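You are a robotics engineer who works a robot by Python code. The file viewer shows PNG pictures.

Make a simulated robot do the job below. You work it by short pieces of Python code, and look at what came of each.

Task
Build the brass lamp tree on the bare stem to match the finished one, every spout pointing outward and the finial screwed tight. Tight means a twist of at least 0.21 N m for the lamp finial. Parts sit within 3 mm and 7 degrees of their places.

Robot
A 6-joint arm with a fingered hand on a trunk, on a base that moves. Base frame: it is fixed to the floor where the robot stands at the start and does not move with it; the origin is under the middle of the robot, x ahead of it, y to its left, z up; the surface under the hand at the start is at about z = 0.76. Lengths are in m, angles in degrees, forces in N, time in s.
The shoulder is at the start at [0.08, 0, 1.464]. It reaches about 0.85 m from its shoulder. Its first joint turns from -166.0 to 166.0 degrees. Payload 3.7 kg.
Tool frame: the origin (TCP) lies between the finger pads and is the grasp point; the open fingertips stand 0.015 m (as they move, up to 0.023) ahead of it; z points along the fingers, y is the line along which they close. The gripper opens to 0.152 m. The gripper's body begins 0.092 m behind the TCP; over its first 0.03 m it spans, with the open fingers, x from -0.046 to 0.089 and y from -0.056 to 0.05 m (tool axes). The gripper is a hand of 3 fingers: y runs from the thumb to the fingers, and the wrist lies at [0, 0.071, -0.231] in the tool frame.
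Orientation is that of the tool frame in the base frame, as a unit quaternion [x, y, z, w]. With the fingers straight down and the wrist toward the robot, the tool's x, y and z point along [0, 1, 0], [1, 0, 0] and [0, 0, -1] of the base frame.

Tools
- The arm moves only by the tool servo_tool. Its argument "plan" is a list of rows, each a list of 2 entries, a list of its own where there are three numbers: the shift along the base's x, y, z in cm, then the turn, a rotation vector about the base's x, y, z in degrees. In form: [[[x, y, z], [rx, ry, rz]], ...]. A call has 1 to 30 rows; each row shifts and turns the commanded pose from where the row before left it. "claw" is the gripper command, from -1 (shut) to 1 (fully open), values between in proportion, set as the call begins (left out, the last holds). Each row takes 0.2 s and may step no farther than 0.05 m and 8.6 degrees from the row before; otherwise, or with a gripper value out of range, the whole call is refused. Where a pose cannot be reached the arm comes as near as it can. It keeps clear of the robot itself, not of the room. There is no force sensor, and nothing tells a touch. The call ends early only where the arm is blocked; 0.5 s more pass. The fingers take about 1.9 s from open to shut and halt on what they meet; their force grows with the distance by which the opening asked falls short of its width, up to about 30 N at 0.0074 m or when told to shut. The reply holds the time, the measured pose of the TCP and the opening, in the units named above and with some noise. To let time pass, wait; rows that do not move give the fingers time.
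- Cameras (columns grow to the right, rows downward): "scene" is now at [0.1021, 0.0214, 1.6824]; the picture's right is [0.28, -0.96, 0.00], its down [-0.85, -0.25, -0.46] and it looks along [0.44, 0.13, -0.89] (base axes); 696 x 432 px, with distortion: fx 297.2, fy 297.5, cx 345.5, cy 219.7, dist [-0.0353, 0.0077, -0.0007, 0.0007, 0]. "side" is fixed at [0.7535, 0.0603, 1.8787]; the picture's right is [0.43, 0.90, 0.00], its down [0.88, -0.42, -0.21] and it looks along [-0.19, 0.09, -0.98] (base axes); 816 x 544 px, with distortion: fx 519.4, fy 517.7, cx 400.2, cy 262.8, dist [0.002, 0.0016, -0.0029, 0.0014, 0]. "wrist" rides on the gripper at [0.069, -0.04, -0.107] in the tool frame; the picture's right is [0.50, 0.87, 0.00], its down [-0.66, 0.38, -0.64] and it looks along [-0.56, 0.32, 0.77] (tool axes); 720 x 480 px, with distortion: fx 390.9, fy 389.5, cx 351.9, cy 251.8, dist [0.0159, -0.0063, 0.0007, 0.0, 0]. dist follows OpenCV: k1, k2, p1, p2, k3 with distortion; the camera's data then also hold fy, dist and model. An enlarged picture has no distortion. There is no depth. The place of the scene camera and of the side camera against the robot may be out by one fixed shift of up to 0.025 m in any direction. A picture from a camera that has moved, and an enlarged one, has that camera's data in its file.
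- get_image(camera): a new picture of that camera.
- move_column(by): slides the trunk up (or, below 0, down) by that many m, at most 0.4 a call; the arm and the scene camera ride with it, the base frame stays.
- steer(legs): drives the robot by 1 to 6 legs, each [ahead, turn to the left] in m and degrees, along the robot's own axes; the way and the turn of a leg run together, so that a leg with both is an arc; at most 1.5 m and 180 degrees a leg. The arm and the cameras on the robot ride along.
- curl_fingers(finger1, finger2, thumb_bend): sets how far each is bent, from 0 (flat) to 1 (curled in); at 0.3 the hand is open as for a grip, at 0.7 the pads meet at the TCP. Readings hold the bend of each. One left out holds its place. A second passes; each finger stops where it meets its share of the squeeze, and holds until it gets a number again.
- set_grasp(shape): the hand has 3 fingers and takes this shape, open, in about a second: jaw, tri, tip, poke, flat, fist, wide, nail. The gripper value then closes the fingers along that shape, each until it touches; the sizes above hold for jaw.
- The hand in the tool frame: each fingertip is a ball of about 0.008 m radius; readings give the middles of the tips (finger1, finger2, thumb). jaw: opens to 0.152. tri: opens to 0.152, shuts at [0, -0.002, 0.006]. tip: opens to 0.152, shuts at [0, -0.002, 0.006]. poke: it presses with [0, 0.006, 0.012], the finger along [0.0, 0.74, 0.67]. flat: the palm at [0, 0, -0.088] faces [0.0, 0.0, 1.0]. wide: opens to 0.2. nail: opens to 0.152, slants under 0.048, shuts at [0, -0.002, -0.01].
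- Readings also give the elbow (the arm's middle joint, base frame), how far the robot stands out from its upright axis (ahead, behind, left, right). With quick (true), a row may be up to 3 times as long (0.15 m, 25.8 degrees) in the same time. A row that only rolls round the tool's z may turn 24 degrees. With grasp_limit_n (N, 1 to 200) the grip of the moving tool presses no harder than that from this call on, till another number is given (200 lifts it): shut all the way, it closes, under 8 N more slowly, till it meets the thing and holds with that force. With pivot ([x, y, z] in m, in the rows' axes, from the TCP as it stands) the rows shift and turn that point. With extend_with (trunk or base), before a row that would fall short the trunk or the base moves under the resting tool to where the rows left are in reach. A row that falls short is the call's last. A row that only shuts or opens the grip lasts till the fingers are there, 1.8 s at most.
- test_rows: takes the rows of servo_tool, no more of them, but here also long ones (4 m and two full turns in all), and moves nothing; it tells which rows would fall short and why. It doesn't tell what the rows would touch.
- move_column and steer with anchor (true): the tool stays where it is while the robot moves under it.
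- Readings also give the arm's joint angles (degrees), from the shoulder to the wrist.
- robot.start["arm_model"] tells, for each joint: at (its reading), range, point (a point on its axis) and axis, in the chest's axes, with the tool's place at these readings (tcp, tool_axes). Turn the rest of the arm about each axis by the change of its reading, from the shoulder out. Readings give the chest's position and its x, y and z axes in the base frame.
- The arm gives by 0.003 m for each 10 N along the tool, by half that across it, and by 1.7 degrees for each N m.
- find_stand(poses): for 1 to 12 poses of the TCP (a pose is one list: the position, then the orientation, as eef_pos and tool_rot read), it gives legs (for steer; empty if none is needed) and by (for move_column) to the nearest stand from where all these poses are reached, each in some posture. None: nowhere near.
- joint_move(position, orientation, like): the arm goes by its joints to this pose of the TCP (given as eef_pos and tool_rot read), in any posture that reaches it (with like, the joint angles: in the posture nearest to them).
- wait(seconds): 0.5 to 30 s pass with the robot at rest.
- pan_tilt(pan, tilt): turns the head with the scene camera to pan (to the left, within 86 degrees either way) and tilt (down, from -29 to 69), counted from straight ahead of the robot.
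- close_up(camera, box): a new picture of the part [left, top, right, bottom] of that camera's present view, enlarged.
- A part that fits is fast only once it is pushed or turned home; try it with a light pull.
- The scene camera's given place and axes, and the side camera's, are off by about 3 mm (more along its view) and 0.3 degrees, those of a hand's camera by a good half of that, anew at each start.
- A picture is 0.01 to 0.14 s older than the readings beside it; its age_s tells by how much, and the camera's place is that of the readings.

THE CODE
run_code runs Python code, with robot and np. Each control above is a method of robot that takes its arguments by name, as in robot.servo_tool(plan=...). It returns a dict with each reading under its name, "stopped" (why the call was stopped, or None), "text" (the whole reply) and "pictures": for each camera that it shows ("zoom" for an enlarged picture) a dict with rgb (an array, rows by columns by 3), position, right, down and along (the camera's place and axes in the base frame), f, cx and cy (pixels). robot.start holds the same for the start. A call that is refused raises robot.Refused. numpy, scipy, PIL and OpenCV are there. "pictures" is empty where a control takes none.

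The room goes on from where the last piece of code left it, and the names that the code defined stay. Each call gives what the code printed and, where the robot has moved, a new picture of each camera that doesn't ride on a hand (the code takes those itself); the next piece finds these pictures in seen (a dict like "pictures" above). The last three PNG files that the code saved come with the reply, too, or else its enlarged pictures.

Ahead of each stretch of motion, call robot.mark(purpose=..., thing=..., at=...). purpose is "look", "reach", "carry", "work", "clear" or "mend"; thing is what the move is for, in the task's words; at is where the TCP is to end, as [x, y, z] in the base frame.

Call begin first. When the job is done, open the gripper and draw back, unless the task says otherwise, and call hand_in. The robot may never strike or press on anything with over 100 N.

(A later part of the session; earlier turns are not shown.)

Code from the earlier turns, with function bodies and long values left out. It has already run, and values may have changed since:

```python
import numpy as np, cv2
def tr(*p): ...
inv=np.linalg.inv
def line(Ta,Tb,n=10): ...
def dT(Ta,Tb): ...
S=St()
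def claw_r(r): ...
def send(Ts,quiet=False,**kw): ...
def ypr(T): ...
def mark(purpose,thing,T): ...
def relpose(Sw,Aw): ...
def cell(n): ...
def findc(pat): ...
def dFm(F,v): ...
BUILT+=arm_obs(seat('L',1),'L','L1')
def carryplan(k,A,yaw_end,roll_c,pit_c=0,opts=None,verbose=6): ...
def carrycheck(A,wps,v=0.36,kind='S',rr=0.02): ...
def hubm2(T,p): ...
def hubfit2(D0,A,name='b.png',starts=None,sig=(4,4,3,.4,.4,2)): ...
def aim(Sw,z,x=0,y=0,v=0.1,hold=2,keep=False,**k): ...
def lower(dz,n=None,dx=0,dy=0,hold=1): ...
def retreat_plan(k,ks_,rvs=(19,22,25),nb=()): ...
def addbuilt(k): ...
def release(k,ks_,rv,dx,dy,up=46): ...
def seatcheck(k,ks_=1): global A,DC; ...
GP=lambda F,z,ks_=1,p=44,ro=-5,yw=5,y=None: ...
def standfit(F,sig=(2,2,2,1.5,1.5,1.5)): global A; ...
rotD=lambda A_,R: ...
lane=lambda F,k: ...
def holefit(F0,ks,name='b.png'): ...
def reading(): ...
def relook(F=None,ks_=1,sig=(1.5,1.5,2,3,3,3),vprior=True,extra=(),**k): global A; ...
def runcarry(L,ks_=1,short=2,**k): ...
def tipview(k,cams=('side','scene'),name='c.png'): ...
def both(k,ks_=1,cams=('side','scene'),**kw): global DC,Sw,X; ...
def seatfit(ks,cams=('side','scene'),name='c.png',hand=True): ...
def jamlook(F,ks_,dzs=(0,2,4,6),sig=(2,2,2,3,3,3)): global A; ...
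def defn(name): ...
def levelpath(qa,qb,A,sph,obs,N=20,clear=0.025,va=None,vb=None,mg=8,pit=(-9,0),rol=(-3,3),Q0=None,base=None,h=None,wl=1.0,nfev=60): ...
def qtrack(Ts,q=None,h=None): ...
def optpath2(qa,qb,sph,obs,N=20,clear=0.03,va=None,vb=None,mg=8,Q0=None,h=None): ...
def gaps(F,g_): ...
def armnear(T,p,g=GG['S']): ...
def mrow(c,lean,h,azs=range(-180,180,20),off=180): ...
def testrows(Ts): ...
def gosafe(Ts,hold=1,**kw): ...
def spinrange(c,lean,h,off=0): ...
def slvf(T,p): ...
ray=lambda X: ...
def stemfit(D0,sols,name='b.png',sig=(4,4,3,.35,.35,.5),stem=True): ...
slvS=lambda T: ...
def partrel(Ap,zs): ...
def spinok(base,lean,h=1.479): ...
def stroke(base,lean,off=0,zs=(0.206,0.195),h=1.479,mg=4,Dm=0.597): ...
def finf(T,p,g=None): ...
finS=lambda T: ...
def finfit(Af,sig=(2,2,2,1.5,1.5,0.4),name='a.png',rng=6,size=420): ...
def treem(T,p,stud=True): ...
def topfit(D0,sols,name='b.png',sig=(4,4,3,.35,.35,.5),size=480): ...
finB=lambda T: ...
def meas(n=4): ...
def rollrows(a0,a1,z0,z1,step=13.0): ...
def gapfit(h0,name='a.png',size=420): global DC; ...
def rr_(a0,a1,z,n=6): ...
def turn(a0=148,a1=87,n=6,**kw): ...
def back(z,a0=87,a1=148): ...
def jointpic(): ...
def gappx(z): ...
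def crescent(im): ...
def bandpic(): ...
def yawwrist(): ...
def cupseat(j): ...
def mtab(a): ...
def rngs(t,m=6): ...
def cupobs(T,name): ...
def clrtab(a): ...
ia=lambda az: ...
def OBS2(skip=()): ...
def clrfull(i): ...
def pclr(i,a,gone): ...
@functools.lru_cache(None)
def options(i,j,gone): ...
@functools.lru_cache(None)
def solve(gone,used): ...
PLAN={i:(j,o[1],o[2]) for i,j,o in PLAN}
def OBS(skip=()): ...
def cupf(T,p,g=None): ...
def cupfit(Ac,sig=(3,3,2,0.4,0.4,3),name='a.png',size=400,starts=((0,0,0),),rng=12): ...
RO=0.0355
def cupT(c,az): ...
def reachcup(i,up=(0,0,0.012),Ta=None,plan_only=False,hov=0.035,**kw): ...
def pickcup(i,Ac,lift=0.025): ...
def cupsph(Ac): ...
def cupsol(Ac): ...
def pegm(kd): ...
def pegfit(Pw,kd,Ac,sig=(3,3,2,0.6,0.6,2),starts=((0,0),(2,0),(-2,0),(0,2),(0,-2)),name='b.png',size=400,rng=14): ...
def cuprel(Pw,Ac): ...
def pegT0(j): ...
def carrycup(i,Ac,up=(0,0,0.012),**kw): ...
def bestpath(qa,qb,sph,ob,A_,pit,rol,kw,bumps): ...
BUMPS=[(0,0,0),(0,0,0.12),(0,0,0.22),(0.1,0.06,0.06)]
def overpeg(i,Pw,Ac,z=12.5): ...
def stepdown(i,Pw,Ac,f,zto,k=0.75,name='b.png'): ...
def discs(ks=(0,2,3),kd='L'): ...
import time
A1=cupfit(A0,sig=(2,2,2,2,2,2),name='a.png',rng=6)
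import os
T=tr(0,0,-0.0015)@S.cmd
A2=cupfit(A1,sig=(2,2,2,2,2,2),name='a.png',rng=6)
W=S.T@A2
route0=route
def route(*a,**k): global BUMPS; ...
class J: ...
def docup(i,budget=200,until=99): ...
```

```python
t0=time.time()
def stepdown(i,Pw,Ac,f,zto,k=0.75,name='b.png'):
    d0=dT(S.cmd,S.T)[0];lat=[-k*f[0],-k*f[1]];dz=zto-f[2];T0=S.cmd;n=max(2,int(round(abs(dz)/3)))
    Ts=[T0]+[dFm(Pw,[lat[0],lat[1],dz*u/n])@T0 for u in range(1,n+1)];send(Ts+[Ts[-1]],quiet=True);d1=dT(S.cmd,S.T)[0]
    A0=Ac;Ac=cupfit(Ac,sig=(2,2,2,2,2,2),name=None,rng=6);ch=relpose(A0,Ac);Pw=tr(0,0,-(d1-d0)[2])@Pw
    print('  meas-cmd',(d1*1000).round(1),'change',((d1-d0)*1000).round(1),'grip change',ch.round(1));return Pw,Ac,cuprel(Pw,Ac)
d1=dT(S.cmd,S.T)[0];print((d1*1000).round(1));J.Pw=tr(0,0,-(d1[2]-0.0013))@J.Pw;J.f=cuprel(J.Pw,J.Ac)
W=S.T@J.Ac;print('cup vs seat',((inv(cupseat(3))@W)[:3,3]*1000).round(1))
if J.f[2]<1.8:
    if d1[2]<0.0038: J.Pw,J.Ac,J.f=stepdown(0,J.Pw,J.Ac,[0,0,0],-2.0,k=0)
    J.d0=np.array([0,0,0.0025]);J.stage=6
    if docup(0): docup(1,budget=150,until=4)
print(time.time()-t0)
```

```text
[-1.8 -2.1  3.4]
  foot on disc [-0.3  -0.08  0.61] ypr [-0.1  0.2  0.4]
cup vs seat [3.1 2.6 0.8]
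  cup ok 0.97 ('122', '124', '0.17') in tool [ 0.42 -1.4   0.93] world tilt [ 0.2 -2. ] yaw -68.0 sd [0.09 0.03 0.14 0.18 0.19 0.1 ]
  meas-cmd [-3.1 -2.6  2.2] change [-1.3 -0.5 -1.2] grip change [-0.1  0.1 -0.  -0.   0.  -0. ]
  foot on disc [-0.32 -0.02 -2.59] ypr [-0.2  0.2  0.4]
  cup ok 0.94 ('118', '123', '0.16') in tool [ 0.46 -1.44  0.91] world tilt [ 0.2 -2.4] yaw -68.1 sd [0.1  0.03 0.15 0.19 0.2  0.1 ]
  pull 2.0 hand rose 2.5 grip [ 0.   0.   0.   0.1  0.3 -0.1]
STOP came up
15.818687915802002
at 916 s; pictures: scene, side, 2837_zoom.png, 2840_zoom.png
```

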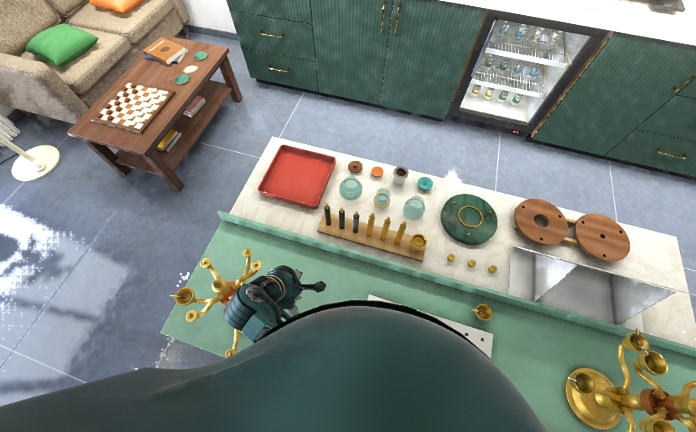

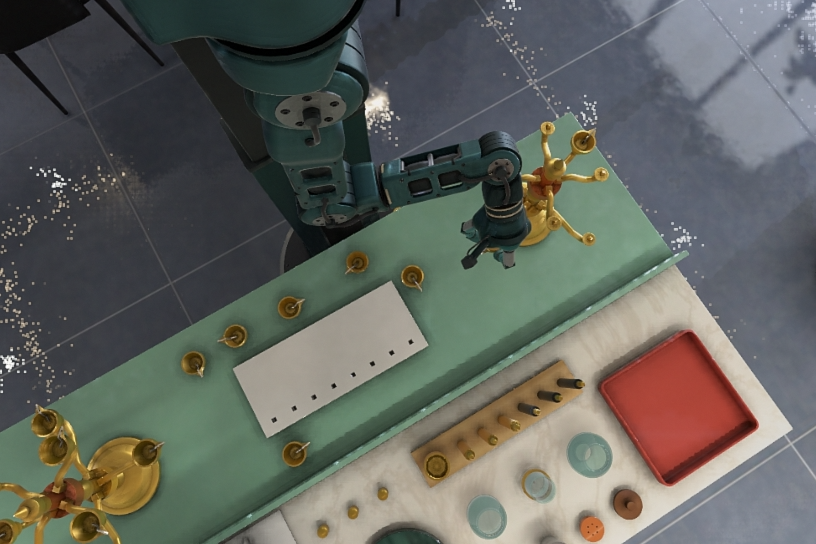

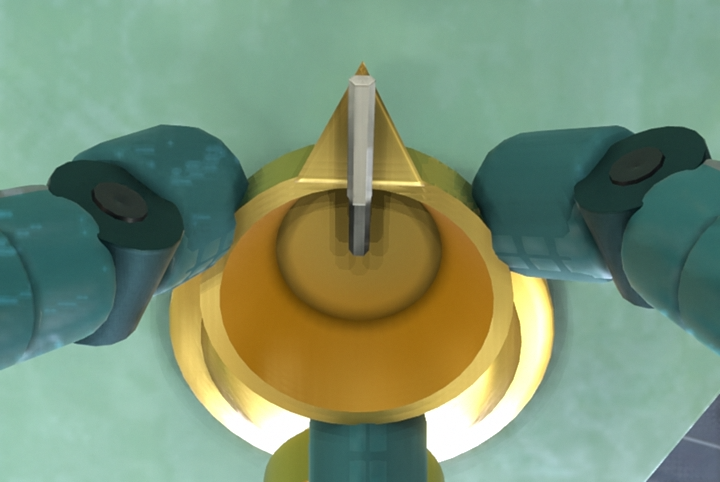

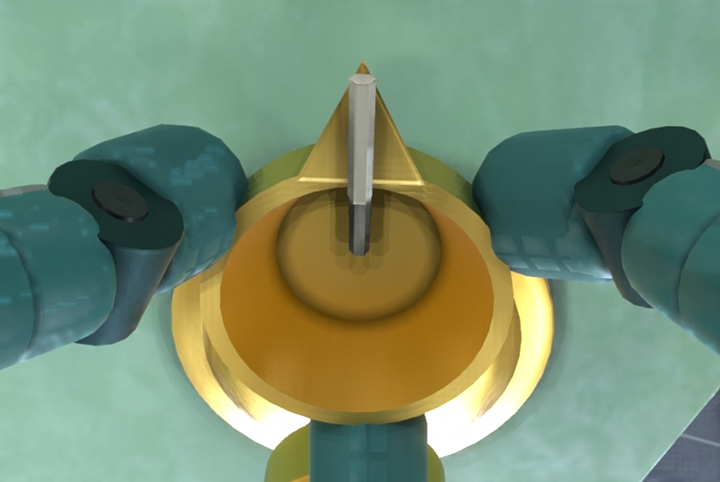

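```python
t0=time.time()
def zrel(j): return ((inv(cupseat(j))@S.T@J.Ac)[2,3])*1000
def press(i,zto=-5.0,k=0.5):
    j=PLAN[i][0];J.Pw,J.Ac,J.f=stepdown(i,J.Pw,J.Ac,J.f,zto,k=k);print('  z vs seat %.1f'%zrel(j))
    for _ in range(2):
        if dT(S.cmd,S.T)[0][2]>0.0045: break
        J.Pw,J.Ac,J.f=stepdown(i,J.Pw,J.Ac,[0,0,0],-2.0,k=0);print('  z vs seat %.1f'%zrel(j))
J.f=cuprel(tr(0,0,-0.0005)@J.Pw,J.Ac);press(0,k=0)
J.d0=np.array([0,0,0.003]);J.stage=6
ok=docup(0)
if ok: docup(1,budget=150,until=5)
print(time.time()-t0)
```

```text
foot on disc [-0.53  0.04 -0.07] ypr [-0.2  0.5  0.5]
  cup ok 0.95 ('123', '127', '0.18') in tool [ 0.37 -1.43  0.38] world tilt [ 0.4 -1.5] yaw -68.1 sd [0.1  0.03 0.14 0.18 0.19 0.1 ]
  meas-cmd [-1.9 -2.8  3.5] change [-0.5 -1.2  0.8] grip change [-0.1  0.   0.5 -0.5 -0.8 -0. ]
  foot on disc [-0.2  -0.19 -4.14] ypr [-0.2 -0.3 -0. ]
  z vs seat -3.4
  cup ok 0.94 ('122', '128', '0.14') in tool [ 0.34 -1.47  0.11] world tilt [ 0.6 -1.4] yaw -68.1 sd [0.09 0.03 0.14 0.17 0.18 0.1 ]
  meas-cmd [-1.8 -3.1  5.1] change [ 0.  -0.3  1.6] grip change [-0.   0.   0.3 -0.2  0.  -0. ]
  foot on disc [-0.26 -0.26 -4.28] ypr [-0.2 -0.3 -0.2]
  z vs seat -3.6
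  cup ok 0.95 ('122', '127', '0.14') in tool [ 0.4  -1.32  0.76] world tilt [-0.2 -1.9] yaw -68.1 sd [0.09 0.03 0.14 0.18 0.19 0.1 ]
  pull 4.1 hand rose 1.9 grip [-0.  -0.1 -0.6  0.9  0.2 -0. ]
  cup ok 0.97 ('133', '136', '0.12') in tool [-0.39 -2.42 -1.22] world tilt [ 0.5 -1.4] yaw -68.2 sd [0.08 0.02 0.12 0.16 0.17 0.09]
  cup vs seat [ 3.9  2.3 -3.3] [-68.3   1.4   0.2] [-69.3  -0.    0. ] r [33.9 34.3 36.2]
== stage 7 15 s
DONE 0
costs [3.7, 3.7]
 rows 12 len 0.29 margin 16 jump 7 q5 -99.0 -90.0 clr ends -0 21 inner 20 C3 zmax 0.974 tilt 0 qb [-57. -24. 100. -38. -90. -68.]
True [[0.62, 0.33, 0.92], [0.61, 0.26, 0.97], [0.6, 0.17, 0.84]]
t=923.4 stop: None pos [0.5944, 0.1656, 0.8287] q [-56.9, -25.0, 101.2, -37.9, -90.2, -67.7] h 1.4786 w 0.0554 bend [0.56, 0.56, 0.55] r [36.1, 36.0, 36.2] z [6.2, 5.5, 6.6]
   meas-cmd mm [-2.4 -3.1  3.5] deg [ 0.19 -0.17 -0.23]
  cup ok 0.98 ('135', '136', '0.15') in tool [ 0.86  1.65 37.95] world tilt [0.2 0.4] yaw 5.3 sd [0.03 0.08 0.17 0.19 0.18 0.16]
== stage 1 25 s
t=924.7 stop: None pos [0.5935, 0.1675, 0.7913] q [-58.5, -22.3, 90.8, -37.9, -84.7, -62.1] h 1.4786 w 0.0554 bend [0.56, 0.56, 0.55] r [36.1, 36.0, 36.2] z [6.2, 5.5, 6.6]
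   meas-cmd mm [-1.5 -1.8  2.5] deg [ 0.09 -0.21 -0.12]
  cup ok 0.95 ('131', '136', '0.14') in tool [-0.31 -1.34  2.03] world tilt [0.2 0.2] yaw 5.0 sd [0.03 0.08 0.13 0.15 0.14 0.15]
  r [28.6 28.8 29.7]
t=927.5 stop: None pos [0.5944, 0.1654, 0.8161] q [-57.6, -24.3, 98.0, -37.9, -88.3, -66.0] h 1.4786 w 0.0424 bend [0.6, 0.6, 0.58] r [28.6, 28.8, 29.0] z [5.7, 6.3, 5.9]
   meas-cmd mm [-1.6 -3.3  2.8] deg [ 0.09 -0.21 -0.17]
  cup ok 0.93 ('120', '127', '0.17') in tool [-0.04 -0.05  1.04] world tilt [ 0.5 -0.2] yaw 5.4 sd [0.04 0.11 0.16 0.18 0.16 0.17]
== stage 2 41 s
costs [14.7, 14.7]
 rows 16 len 0.51 margin 12 jump 7 q5 -103.0 -88.0 clr ends 20 10 inner 34 C3s zmax 0.986 tilt 2 qb [-67.  34.  54. -40. -95. -81.]
True [[0.6, 0.17, 0.81], [0.68, 0.23, 0.89], [0.76, 0.39, 0.97], [0.7, 0.52, 0.95]]
t=931.2 stop: None pos [0.6941, 0.5179, 0.9477] q [-66.8, 32.9, 57.3, -40.0, -96.5, -82.0] h 1.4790 w 0.0424 bend [0.6, 0.6, 0.58] r [28.6, 28.8, 29.0] z [5.7, 6.3, 5.9]
   meas-cmd mm [-1.8 -2.6  4.2] deg [0.17 0.12 0.02]
  cup ok 0.88 ('114', '127', '0.15') in tool [-0.16 -0.1   1.11] world tilt [-0.  -0.2] yaw 22.1 sd [0.04 0.11 0.17 0.19 0.16 0.16]
  peg ok [0.82, 0.82, 0.82, 0.81, 0.54] ('140', '164', '0.34') moved [ 0.71 -0.87 -0.77] ypr [21.8  1.1  0.1] sd [0.03 0.06 0.17 0.15 0.2  0.12]
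  foot on disc [ 5.51 15.96 22.  ] ypr [ 0.3 -1.2  0.1]
  peg vs map [ 0.7 -0.9 -0.8]
== stage 3 106 s
t=932.7 stop: None pos [0.695, 0.5016, 0.9366] q [-65.7, 30.8, 59.1, -39.5, -96.6, -83.1] h 1.4790 w 0.0424 bend [0.6, 0.6, 0.59] r [28.6, 28.8, 29.0] z [5.7, 6.3, 5.9]
   meas-cmd mm [-2.1 -2.3  2.5] deg [-0.04 -0.1  -0.2 ]
  peg ok [0.79, 0.79, 0.79, 0.79, 0.79] ('64', '78', '0.27') moved [-0.29  0.29 -0.59] ypr [21.6  1.1  0.1] sd [0.07 0.18 0.46 0.11 0.14 0.11]
  foot on disc [ 0.15 -0.36 13.09] ypr [ 0.2  0.  -0. ]
== stage 4 130 s
  cup ok 0.95 ('123', '127', '0.17') in tool [-0.18 -0.11  1.11] world tilt [1.  0.3] yaw 21.8 sd [0.04 0.1  0.15 0.18 0.16 0.16]
  meas-cmd [-1.8 -2.2  2. ] change [ 0.3  0.1 -0.5] grip change [ 0. -0.  0. -0. -0.  0.]
  foot on disc [ 0.09 -0.1   5.49] ypr [ 0.2 -0.  -0. ]
== stage 5 138 s
168.15635585784912
at 934 s; pictures: scene, side, a.png, b.png
```

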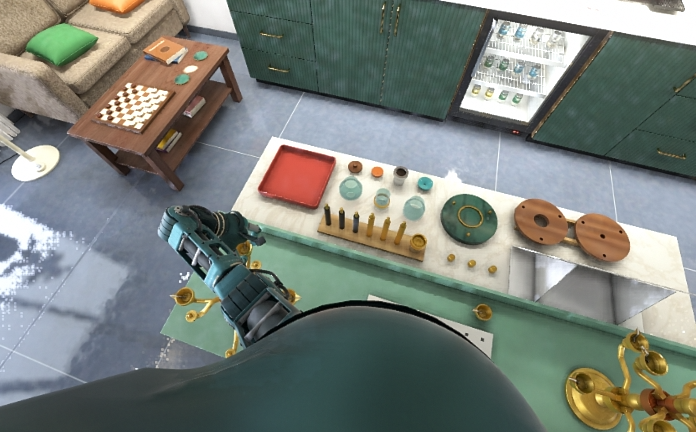

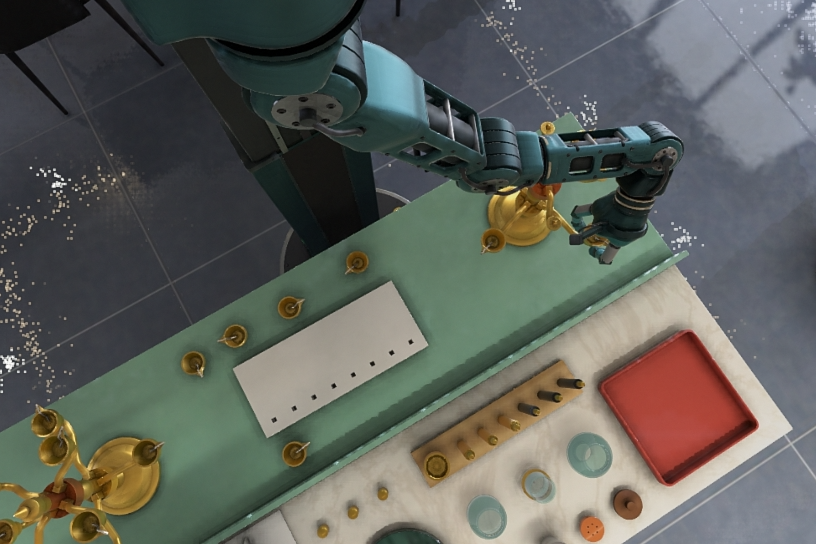

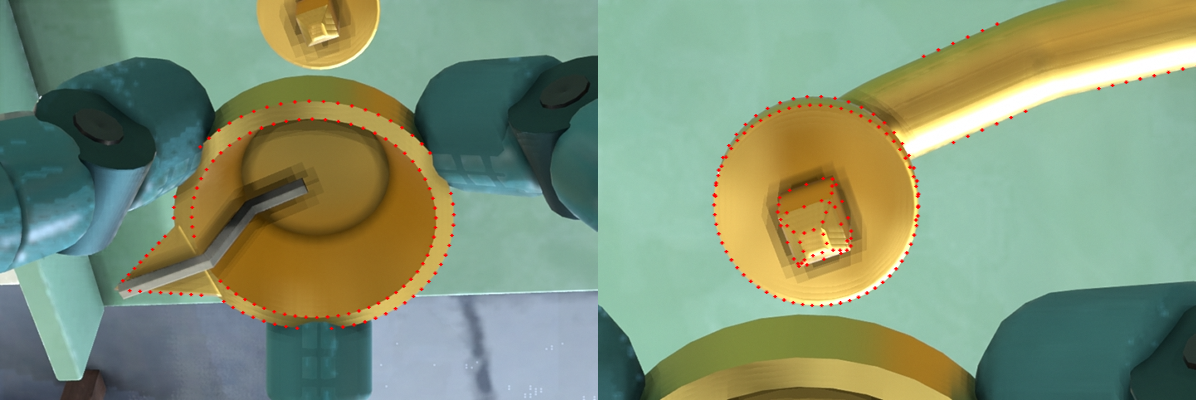

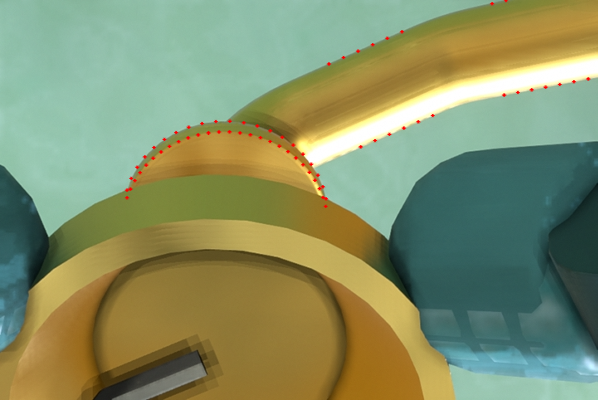

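```python
t0=time.time()
t_=defn('docup').replace("J.Pw,J.Ac,J.f=stepdown(i,J.Pw,J.Ac,J.f,-1.5,k=0.5)","press(i,-3.5)").replace("ld=max(0,d0[2]-J.d0[2])","ld=max(0,d0[2]-0.003)").replace("if rise>2.2","if rise>2.8")
assert 'press(i' in t_;DOC=t_;exec(t_)
ok=docup(1)
if ok: docup(7,budget=150,until=1)
print(time.time()-t0)
```

```text
cup ok 0.94 ('124', '130', '0.15') in tool [-0.31 -0.24  0.66] world tilt [1.4 0.7] yaw 21.9 sd [0.04 0.1  0.15 0.17 0.16 0.16]
  meas-cmd [-2.2 -2.8  5.9] change [-0.5 -0.6  3.9] grip change [ 0.2 -0.   0.5 -0.2  0.5  0.1]
  foot on disc [-0.13 -0.16  0.85] ypr [ 0.3  0.5 -0.2]
  z vs seat -2.2
== stage 6 9 s
  cup ok 0.91 ('118', '127', '0.16') in tool [-0.19 -0.07  1.15] world tilt [1.  0.2] yaw 21.9 sd [0.04 0.1  0.16 0.18 0.16 0.16]
  pull 4.9 hand rose 1.6 grip [-0.2  0.1 -0.5  0.3 -0.5 -0.1]
  cup ok 0.95 ('132', '136', '0.16') in tool [-0.92 -0.78  1.79] world tilt [1.5 0.5] yaw 22.0 sd [0.04 0.09 0.14 0.17 0.15 0.15]
  cup vs seat [ 2.3  1.8 -3.2] [21.8  1.7 -0. ] [20.7 -0.   0. ] r [34.8 35.5 35.8]
== stage 7 25 s
DONE 1
costs [63.2, 62.8]
 rows 43 len 0.84 margin 8 jump 7 q5 -107.0 -89.0 clr ends -0 5 inner 6 easel zmax 0.994 tilt 0 qb [ 56.  30.  53.  40. -89.  81.]
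True [[0.7, 0.5, 0.92], [0.71, 0.5, 0.97], [0.77, 0.43, 0.99], [0.82, 0.31, 0.99], [0.84, 0.2, 0.99], [0.85, 0.08, 0.99], [0.85, -0.03, 0.98], [0.84, -0.14, 0.96], [0.82, -0.2, 0.93]]
t=946.8 stop: None pos [0.8199, -0.2089, 0.9066] q [56.2, 30.0, 53.7, 39.6, -89.5, 80.9] h 1.4790 w 0.0541 bend [0.56, 0.56, 0.55] r [35.8, 35.2, 35.8] z [6.0, 6.4, 6.2]
   meas-cmd mm [-1.6 -3.6  2.4] deg [-0.06  0.15 -0.31]
t=948.3 stop: None pos [0.8202, -0.2078, 0.8266] q [56.2, 30.0, 53.8, 39.6, -89.6, 80.8] h 1.3995 w 0.0541 bend [0.56, 0.56, 0.55] r [35.8, 35.2, 35.8] z [6.0, 6.4, 6.2]
H 1.4 1.3995 [-0.0013 -0.0025  0.0014]
  cup ok 0.96 ('132', '136', '0.14') in tool [ 0.73  0.01 38.  ] world tilt [-0.2 -0.1] yaw 101.0 sd [0.04 0.08 0.18 0.21 0.19 0.17]
== stage 1 49 s
73.9845860004425
at 948 s; pictures: scene, side, a.png
```

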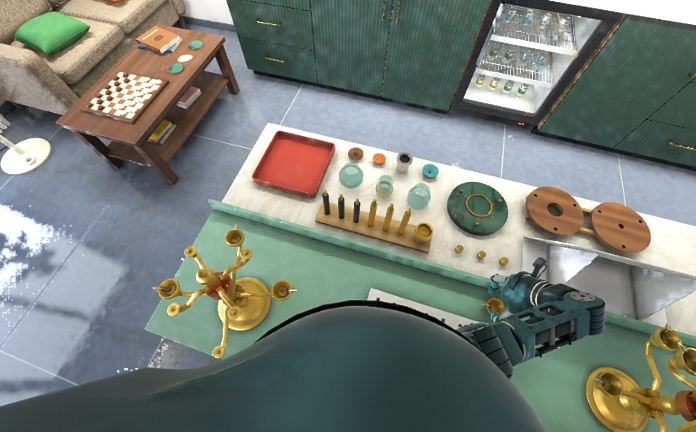

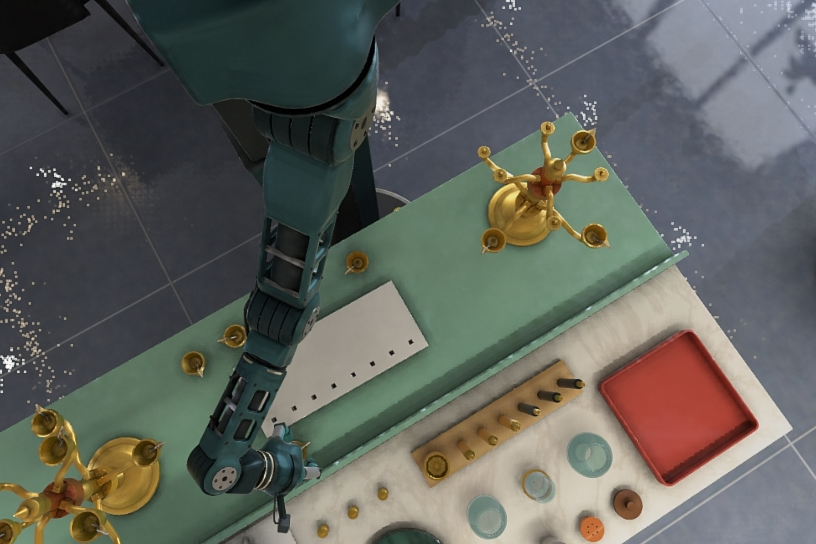

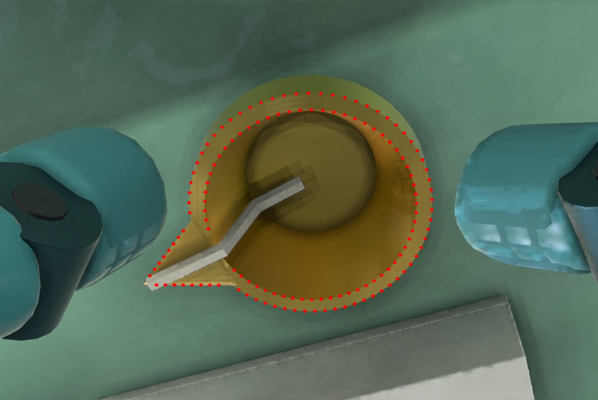

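```python
t0=time.time()
ok=docup(7,budget=150)
print(time.time()-t0)
```

```text
t=949.6 stop: None pos [0.8202, -0.208, 0.791] q [56.1, 34.0, 38.0, 40.3, -80.4, 73.3] h 1.3996 w 0.0541 bend [0.56, 0.56, 0.55] r [35.8, 35.2, 35.8] z [6.0, 6.4, 6.2]
   meas-cmd mm [-1.8 -2.2  2.3] deg [-0.11  0.04 -0.2 ]
  cup ok 0.92 ('127', '136', '0.13') in tool [0.11 0.92 2.19] world tilt [-0.2  0. ] yaw 100.9 sd [0.05 0.08 0.14 0.16 0.15 0.15]
  r [28.1 29.2 28. ]
t=952.4 stop: None pos [0.8211, -0.2086, 0.8695] q [56.1, 34.1, 37.5, 40.3, -80.2, 73.1] h 1.4776 w 0.0412 bend [0.6, 0.59, 0.59] r [28.1, 29.2, 28.0] z [5.9, 6.6, 5.4]
H 1.479 1.4776 [-0.0009 -0.0028  0.0018]
  cup ok 0.91 ('118', '126', '0.27') in tool [-0.12  0.68  1.37] world tilt [-0.2 -0.2] yaw 100.6 sd [0.05 0.1  0.16 0.19 0.18 0.17]
== stage 2 18 s
costs [986.4, 51.3]
 rows 27 len 0.85 margin 5 jump 14 q5 -110.0 -80.0 clr ends 4 8 inner 24 easel zmax 1.057 tilt 7 qb [-81.  -7. 113.  34. -85. 122.]
True [[0.82, -0.21, 0.87], [0.79, -0.1, 0.94], [0.73, 0.08, 0.99], [0.63, 0.22, 1.03], [0.54, 0.31, 1.05], [0.44, 0.39, 0.98]]
t=958.7 stop: None pos [0.4439, 0.3844, 0.9452] q [-80.2, -7.6, 113.9, 34.5, -85.6, 122.2] h 1.4788 w 0.041 bend [0.6, 0.59, 0.59] r [28.1, 29.2, 28.0] z [5.9, 6.6, 5.4]
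   meas-cmd mm [ 0.1 -3.5  1.3] deg [-0.09  0.24 -0.15]
  cup ok 0.88 ('115', '126', '0.31') in tool [0.02 0.62 1.38] world tilt [-0.  0.] yaw -158.2 sd [0.05 0.1  0.16 0.2  0.18 0.17]
  peg ok [0.89, 0.88, 0.88, 0.88, 0.88] ('154', '168', '0.31') moved [ 0.89  0.48 -1.19] ypr [-158.2    0.9    0.1] sd [0.04 0.07 0.19 0.15 0.2  0.11]
  foot on disc [ 5.25 16.51 19.63] ypr [-0.  -0.9 -0.1]
  peg vs map [ 0.9  0.5 -1.2]
== stage 3 87 s
t=960.2 stop: None pos [0.44, 0.4019, 0.9375] q [-81.7, -5.0, 110.1, 33.2, -83.7, 122.4] h 1.4788 w 0.041 bend [0.6, 0.59, 0.59] r [28.1, 29.2, 28.0] z [5.9, 6.6, 5.4]
   meas-cmd mm [-2.2 -3.2  0.7] deg [ 0.1   0.34 -0.42]
  peg ok [0.75, 0.75, 0.74, 0.73, 0.73] ('62', '80', '0.22') moved [ 0.57 -0.71 -0.48] ypr [-158.2    0.9   -0. ] sd [0.09 0.18 0.47 0.11 0.15 0.1 ]
  foot on disc [ 0.26 -0.9  12.98] ypr [0.1 0.  0.1]
== stage 4 120 s
  cup ok 0.91 ('118', '126', '0.27') in tool [0.03 0.56 1.32] world tilt [-1.  -0.1] yaw -158.3 sd [0.05 0.1  0.15 0.19 0.18 0.17]
  meas-cmd [-0.8 -2.   2.2] change [1.4 1.2 1.5] grip change [ 0.  -0.1  0.1  0.2  0.  -0.2]
  foot on disc [ 0.05 -0.18  7.53] ypr [-0.1  0.1  0.3]
== stage 5 126 s
  cup ok 0.87 ('113', '126', '0.26') in tool [-0.24  0.47  0.72] world tilt [-1.5 -0.2] yaw -158.2 sd [0.05 0.1  0.15 0.2  0.18 0.17]
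  meas-cmd [-1.6 -1.6  4.4] change [-0.8  0.4  2.2] grip change [0.3 0.1 0.6 0.1 0.5 0.1]
  foot on disc [-0.    0.04 -0.66] ypr [0.  0.5 0.4]
  z vs seat -3.0
  cup ok 0.88 ('117', '129', '0.28') in tool [-0.24  0.46  0.39] world tilt [-1.6 -0.2] yaw -158.2 sd [0.05 0.09 0.15 0.19 0.17 0.17]
  meas-cmd [-1.6 -1.9  5.9] change [ 0.1 -0.3  1.5] grip change [ 0.  -0.   0.3  0.   0.1  0. ]
  foot on disc [-0.05  0.05 -0.83] ypr [0.1 0.6 0.4]
  z vs seat -3.1
== stage 6 144 s
  cup ok 0.88 ('114', '126', '0.25') in tool [-0.07  0.53  1.12] world tilt [-1.2 -0.4] yaw -158.2 sd [0.05 0.1  0.15 0.19 0.18 0.17]
  pull 4.9 hand rose 1.2 grip [-0.2 -0.  -0.7 -0.3 -0.3 -0. ]
  cup ok 0.94 ('131', '136', '0.28') in tool [-0.54  0.35 -0.31] world tilt [-1.4 -0.5] yaw -158.2 sd [0.05 0.09 0.14 0.17 0.17 0.16]
  cup vs seat [-0.1  2.3 -3. ] [-158.5    1.1   -0. ] [-159.3   -0.     0. ] r [34.8 35.3 35.4]
== stage 7 160 s
DONE 7
159.85082411766052
at 966 s; pictures: scene, side, b.png, a.png
```

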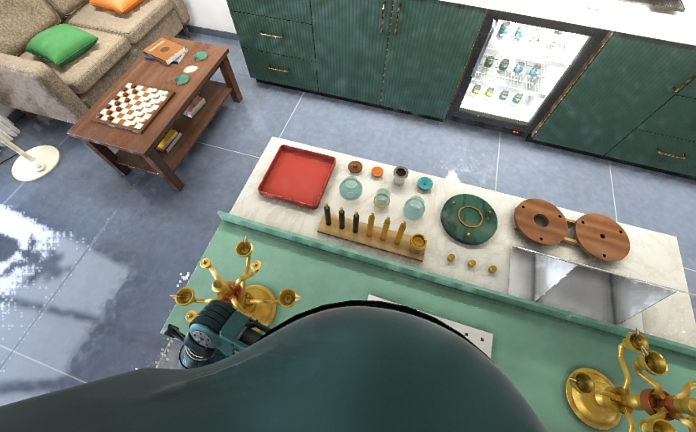

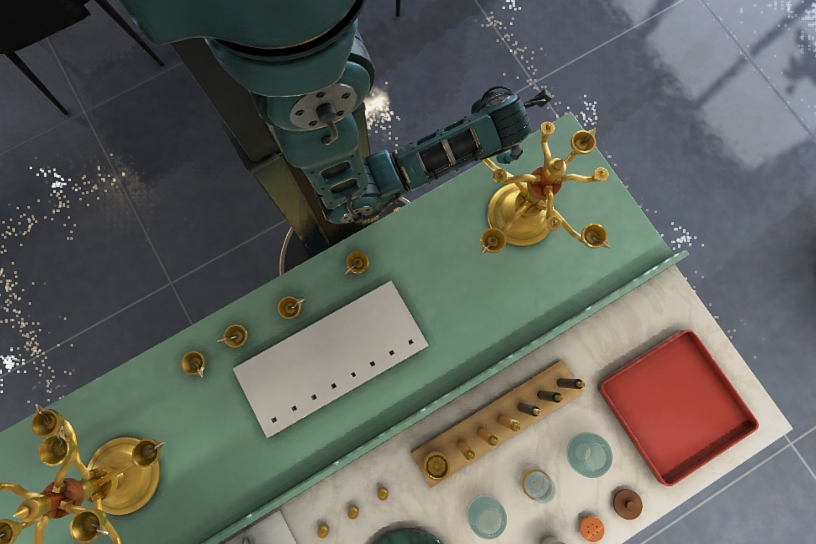

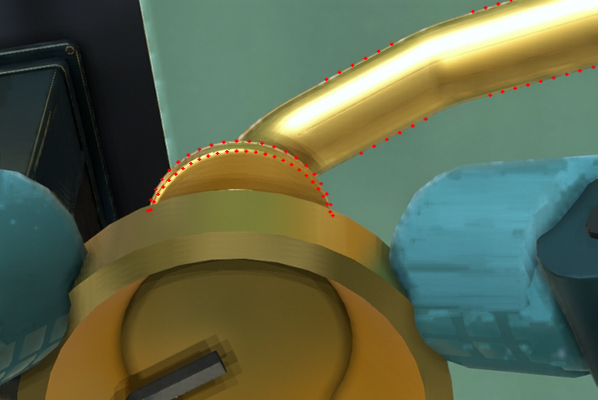

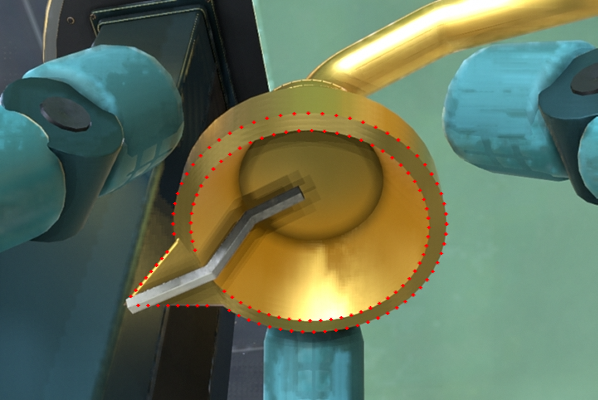

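```python
t0=time.time()
ok=docup(6,budget=170,until=4)
print(time.time()-t0)
```

```text
costs [524.7, 65.2]
 rows 32 len 0.98 margin 7 jump 11 q5 -107.0 -55.0 clr ends 2 21 inner 25 C2 zmax 1.055 tilt 0 qb [ 92.  19.  53.  41. -55. 105.]
True [[0.44, 0.4, 0.92], [0.47, 0.39, 1.03], [0.59, 0.28, 1.04], [0.65, 0.17, 1.0], [0.67, 0.03, 0.96], [0.63, -0.15, 0.92], [0.57, -0.32, 0.85]]
t=973.9 stop: None pos [0.5646, -0.3259, 0.8268] q [92.2, 19.4, 53.3, 40.5, -55.1, 105.8] h 1.4784 w 0.0553 bend [0.56, 0.55, 0.55] r [34.8, 35.3, 35.7] z [6.0, 6.9, 6.2]
   meas-cmd mm [ 0.4 -2.1  1.6] deg [ 0.11 -0.2  -0.13]
  cup ok 0.97 ('131', '133', '0.10') in tool [ 2.52  0.49 37.53] world tilt [0.1 0.2] yaw 14.0 sd [0.03 0.08 0.16 0.19 0.18 0.18]
== stage 1 39 s
t=975.3 stop: None pos [0.5619, -0.3296, 0.7917] q [92.7, 26.8, 31.5, 49.2, -45.0, 92.1] h 1.4784 w 0.0553 bend [0.56, 0.55, 0.55] r [34.8, 35.3, 35.7] z [6.0, 6.9, 6.2]
   meas-cmd mm [-0.6 -3.9  2.6] deg [ 0.06 -0.1  -0.33]
  cup ok 0.95 ('131', '136', '0.14') in tool [-0.81  0.3   1.94] world tilt [0.1 0.2] yaw 14.0 sd [0.03 0.08 0.12 0.14 0.13 0.15]
  r [27.  29.6 29. ]
t=977.7 stop: None pos [0.5618, -0.3262, 0.8166] q [92.7, 20.9, 48.4, 42.3, -52.8, 102.5] h 1.4784 w 0.0422 bend [0.61, 0.59, 0.59] r [27.0, 29.6, 29.0] z [5.0, 5.8, 5.9]
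   meas-cmd mm [-0.7 -0.5  2.5] deg [ 0.21 -0.14 -0.33]
  cup ok 0.90 ('114', '124', '0.18') in tool [-1.2   0.57  1.52] world tilt [1.  0.4] yaw 16.0 sd [0.04 0.11 0.15 0.17 0.16 0.17]
== stage 2 55 s
costs [64.9, 64.9]
 rows 30 len 0.98 margin 5 jump 12 q5 -110.0 -52.0 clr ends 20 7 inner 30 fintip zmax 1.102 tilt 7 qb [-81.   9. 119.  14. -89. 164.]
True [[0.56, -0.33, 0.81], [0.61, -0.23, 0.9], [0.67, -0.05, 0.96], [0.68, 0.1, 1.01], [0.64, 0.23, 1.05], [0.54, 0.39, 1.1], [0.48, 0.48, 1.05]]
t=985.2 stop: None pos [0.4782, 0.4797, 1.052] q [-80.8, 8.8, 119.5, 14.6, -89.7, 163.8] h 1.4784 w 0.0408 bend [0.61, 0.59, 0.59] r [26.7, 29.6, 28.4] z [6.4, 5.8, 5.9]
   meas-cmd mm [-0.8 -2.1  1. ] deg [ 0.17 -0.04 -0.05]
  cup ok 0.94 ('119', '123', '0.26') in tool [-0.75  0.28  1.61] world tilt [ 0.9 -0.3] yaw 154.8 sd [0.04 0.11 0.16 0.18 0.17 0.17]
  peg ok [0.88, 0.88, 0.88, 0.88, 0.47] ('148', '164', '0.26') moved [1.14 0.54 0.05] ypr [154.7   1.    0.2] sd [0.03 0.07 0.18 0.14 0.18 0.11]
  foot on disc [ 4.19 14.79 18.02] ypr [ 0.2 -1.9 -0.1]
  peg vs map [1.1 0.5 0. ]
== stage 3 110 s
t=986.7 stop: None pos [0.4885, 0.4919, 1.046] q [-80.6, 10.9, 115.8, 13.1, -89.2, 162.9] h 1.4784 w 0.0408 bend [0.61, 0.59, 0.59] r [26.7, 29.6, 28.4] z [6.4, 5.8, 5.9]
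   meas-cmd mm [ 0.2 -2.   0.5] deg [ 0.06  0.22 -0.23]
  peg ok [0.85, 0.84, 0.84, 0.83, 0.45] ('73', '82', '0.40') moved [ 0.4   0.68 -0.21] ypr [154.8   1.    0.2] sd [0.07 0.17 0.43 0.12 0.15 0.1 ]
  foot on disc [ 0.06  0.78 12.71] ypr [-0.2 -0.   0. ]
== stage 4 139 s
139.41625356674194
at 987 s; pictures: scene, side, a.png, b.png
```

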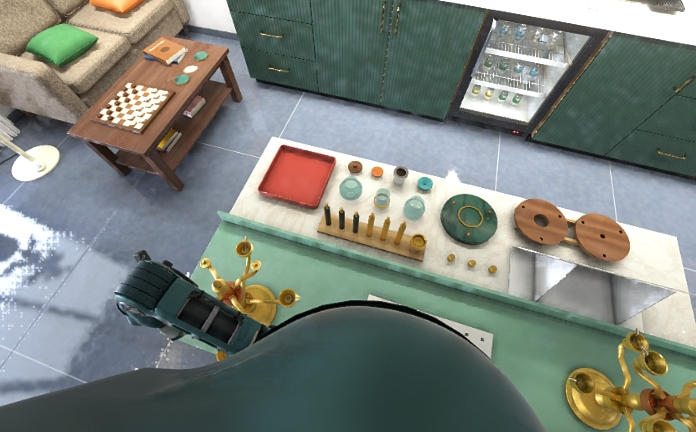

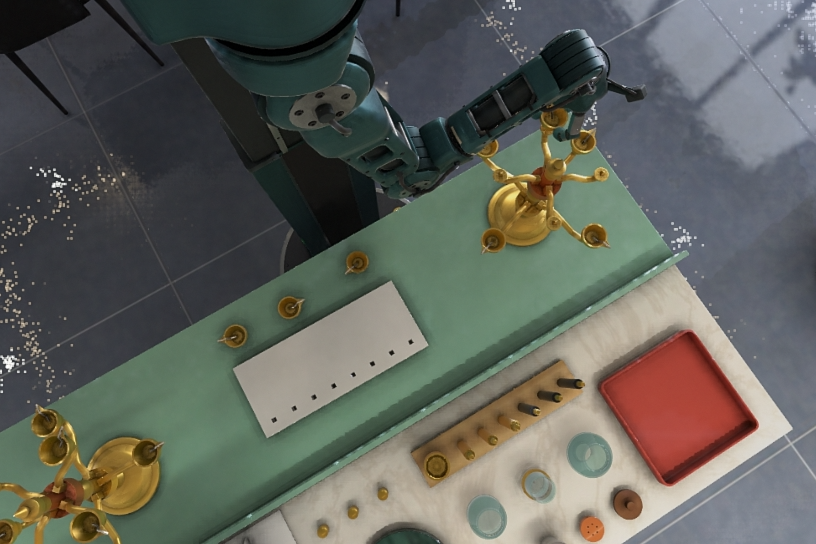

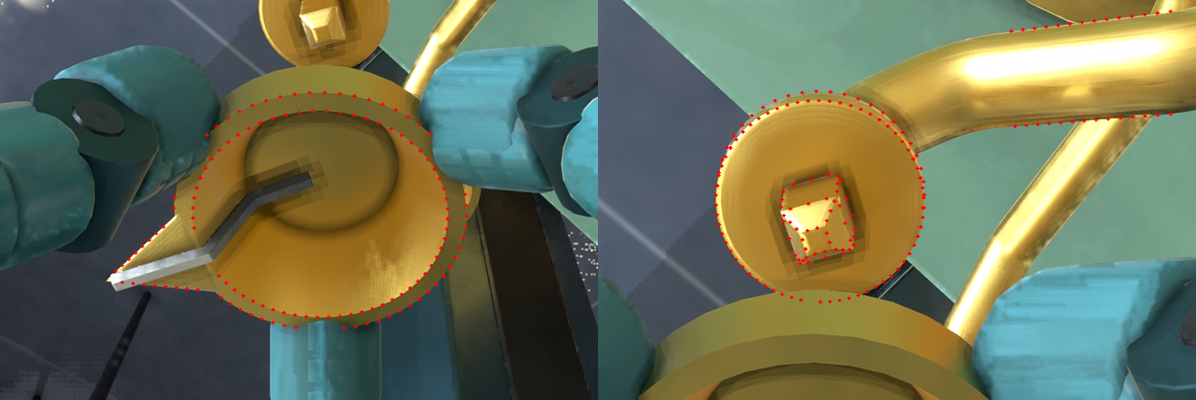

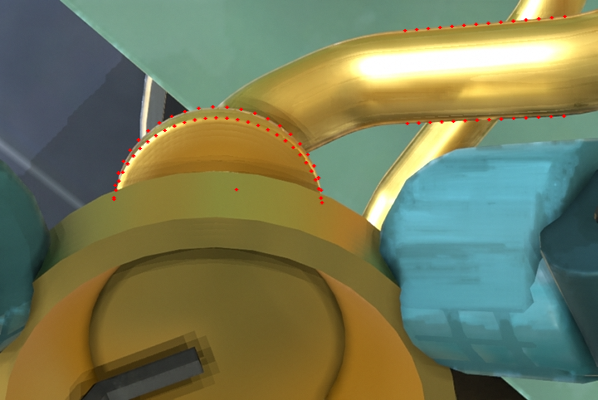

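```python
t0=time.time()
def press(i,zto=-4.0,k=0.5):
    j=PLAN[i][0];J.base=(J.d0[2]+dT(S.cmd,S.T)[0][2]+0.002)/3
    J.Pw,J.Ac,J.f=stepdown(i,J.Pw,J.Ac,J.f,zto,k=k);print('  z vs seat %.1f base %.1f'%(zrel(j),J.base*1000))
    for _ in range(2):
        if dT(S.cmd,S.T)[0][2]>J.base+0.002: break
        J.Pw,J.Ac,J.f=stepdown(i,J.Pw,J.Ac,[0,0,0],-2.0,k=0);print('  z vs seat %.1f'%zrel(j))
t_=DOC.replace("press(i,-3.5)","press(i,-4.0)").replace("d0[2]-0.003)","d0[2]-J.base)");DOC=t_;exec(t_)
ok=docup(6)
if ok: docup(5,budget=130,until=4)
print(time.time()-t0)
```

```text
cup ok 0.92 ('116', '123', '0.28') in tool [-0.78  0.26  1.67] world tilt [-0.8  0.6] yaw 154.7 sd [0.04 0.11 0.16 0.18 0.17 0.18]
  meas-cmd [-1. -1.  1.] change [-1.2  1.   0.5] grip change [ 0.   0.  -0.1 -0.  -0.  -0. ]
  foot on disc [0.06 0.2  6.46] ypr [-0.2 -0.   0. ]
== stage 5 8 s
  cup ok 0.93 ('117', '123', '0.26') in tool [-0.86  0.26  1.13] world tilt [-1.4  0.9] yaw 154.6 sd [0.04 0.11 0.16 0.18 0.18 0.18]
  meas-cmd [-1.8 -1.2  4. ] change [-0.8 -0.2  3. ] grip change [ 0.1  0.1  0.5 -0.   0.6 -0.1]
  foot on disc [-0.31  0.17 -0.5 ] ypr [-0.2  0.6  0. ]
  z vs seat -1.2 base 1.2
== stage 6 18 s
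  cup ok 0.93 ('118', '123', '0.28') in tool [-0.81  0.26  1.64] world tilt [-0.9  0.8] yaw 154.7 sd [0.04 0.11 0.16 0.18 0.18 0.17]
  pull 4.8 hand rose 2.4 grip [-0.  -0.  -0.5  0.2 -0.5  0.1]
  cup ok 0.94 ('132', '136', '0.27') in tool [-1.    0.4   2.73] world tilt [-1.2  0.5] yaw 154.7 sd [0.04 0.09 0.14 0.16 0.17 0.16]
  cup vs seat [ 0.1 -3.  -1.7] [154.4   1.1  -0.1] [155.2  -0.    0. ] r [34.5 36.  36.2]
== stage 7 37 s
DONE 6
costs [157.5, 79.0]
 rows 35 len 0.94 margin 8 jump 15 q5 -107.0 -79.0 clr ends -2 21 inner 24 C5 zmax 1.117 tilt 0 qb [ 71.   5.  73. -41. -79. -85.]
True [[0.49, 0.49, 1.03], [0.52, 0.47, 1.11], [0.64, 0.3, 1.05], [0.69, 0.11, 0.96], [0.64, -0.09, 0.9], [0.59, -0.19, 0.87], [0.56, -0.22, 0.85], [0.55, -0.22, 0.83]]
t=999.5 stop: None pos [0.549, -0.2259, 0.8282] q [71.4, 5.5, 73.5, -40.5, -79.4, -85.4] h 1.4784 w 0.0539 bend [0.56, 0.55, 0.56] r [35.7, 36.0, 36.2] z [6.5, 7.1, 6.0]
   meas-cmd mm [-1.7 -2.6  3. ] deg [ 0.04 -0.16  0.03]
  cup ok 0.93 ('129', '136', '0.16') in tool [ 1.08 -0.49 37.34] world tilt [ 0.3 -0. ] yaw -97.4 sd [0.04 0.08 0.17 0.2  0.2  0.16]
== stage 1 41 s
t=1000.7 stop: None pos [0.548, -0.2244, 0.7914] q [71.4, 8.1, 61.6, -42.0, -72.4, -79.1] h 1.4784 w 0.0539 bend [0.56, 0.55, 0.56] r [35.7, 36.0, 36.2] z [6.5, 7.1, 6.0]
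   meas-cmd mm [-1.7 -1.9  2. ] deg [ 0.08 -0.31 -0.37]
  cup ok 0.94 ('130', '136', '0.14') in tool [-0.65 -0.34  2.51] world tilt [0.3 0.1] yaw -97.6 sd [0.04 0.08 0.13 0.16 0.15 0.16]
  r [28.2 29.2 28. ]
t=1003.2 stop: None pos [0.5503, -0.2241, 0.8159] q [71.3, 5.9, 70.5, -40.9, -77.5, -83.7] h 1.4784 w 0.0417 bend [0.6, 0.59, 0.59] r [28.2, 29.2, 28.0] z [5.6, 5.8, 6.1]
   meas-cmd mm [ 0.6 -1.6  1.5] deg [ 0.04 -0.16 -0.37]
  cup ok 0.89 ('114', '125', '0.20') in tool [-0.8  -0.12  1.23] world tilt [ 0.  -0.3] yaw -97.8 sd [0.05 0.11 0.17 0.2  0.17 0.17]
== stage 2 55 s
costs [50.3, 50.3]
 rows 31 len 0.92 margin 5 jump 9 q5 -110.0 -77.0 clr ends 21 9 inner 33 fintip zmax 1.092 tilt 5 qb [ -79.   28.   89.  -39. -101. -119.]
True [[0.55, -0.22, 0.81], [0.6, -0.15, 0.91], [0.66, -0.03, 0.96], [0.7, 0.09, 1.0], [0.7, 0.23, 1.03], [0.67, 0.41, 1.08], [0.6, 0.55, 1.06]]
t=1010.7 stop: None pos [0.5991, 0.544, 1.053] q [-78.7, 27.4, 90.4, -39.1, -101.4, -119.3] h 1.4784 w 0.0409 bend [0.6, 0.59, 0.59] r [26.8, 29.2, 28.0] z [5.6, 5.8, 6.1]
   meas-cmd mm [-0.1 -3.4  2.4] deg [ 0.07  0.02 -0.4 ]
  cup ok 0.98 ('120', '121', '0.13') in tool [-1.3  -0.25  1.45] world tilt [-0.5  0.4] yaw 64.8 sd [0.05 0.09 0.14 0.17 0.16 0.16]
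  peg ok [0.85, 0.85, 0.84, 0.84, 0.84] ('146', '166', '0.29') moved [ 1.14 -0.24  0.4 ] ypr [64.9  0.7  0.1] sd [0.04 0.07 0.2  0.16 0.21 0.11]
  foot on disc [ 6.82 13.   18.88] ypr [-0.2 -0.6 -0.7]
  peg vs map [ 1.1 -0.2  0.4]
== stage 3 105 s
t=1012.2 stop: None pos [0.6071, 0.5334, 1.0458] q [-76.9, 25.8, 92.0, -37.5, -100.8, -121.0] h 1.4784 w 0.0409 bend [0.6, 0.59, 0.59] r [26.8, 29.2, 28.0] z [5.6, 5.8, 6.1]
   meas-cmd mm [-1.5 -2.4  1.5] deg [-0.21  0.14  0.02]
  peg ok [0.79, 0.79, 0.78, 0.77, 0.77] ('72', '86', '0.43') moved [ 0.63 -0.66 -0.19] ypr [64.7  0.8  0.2] sd [0.09 0.17 0.43 0.12 0.14 0.1 ]
  foot on disc [ 0.32  0.87 12.7 ] ypr [ 0.2 -0.1 -0.1]
== stage 4 132 s
168.32367992401123
at 1012 s; pictures: scene, side, a.png, b.png
```

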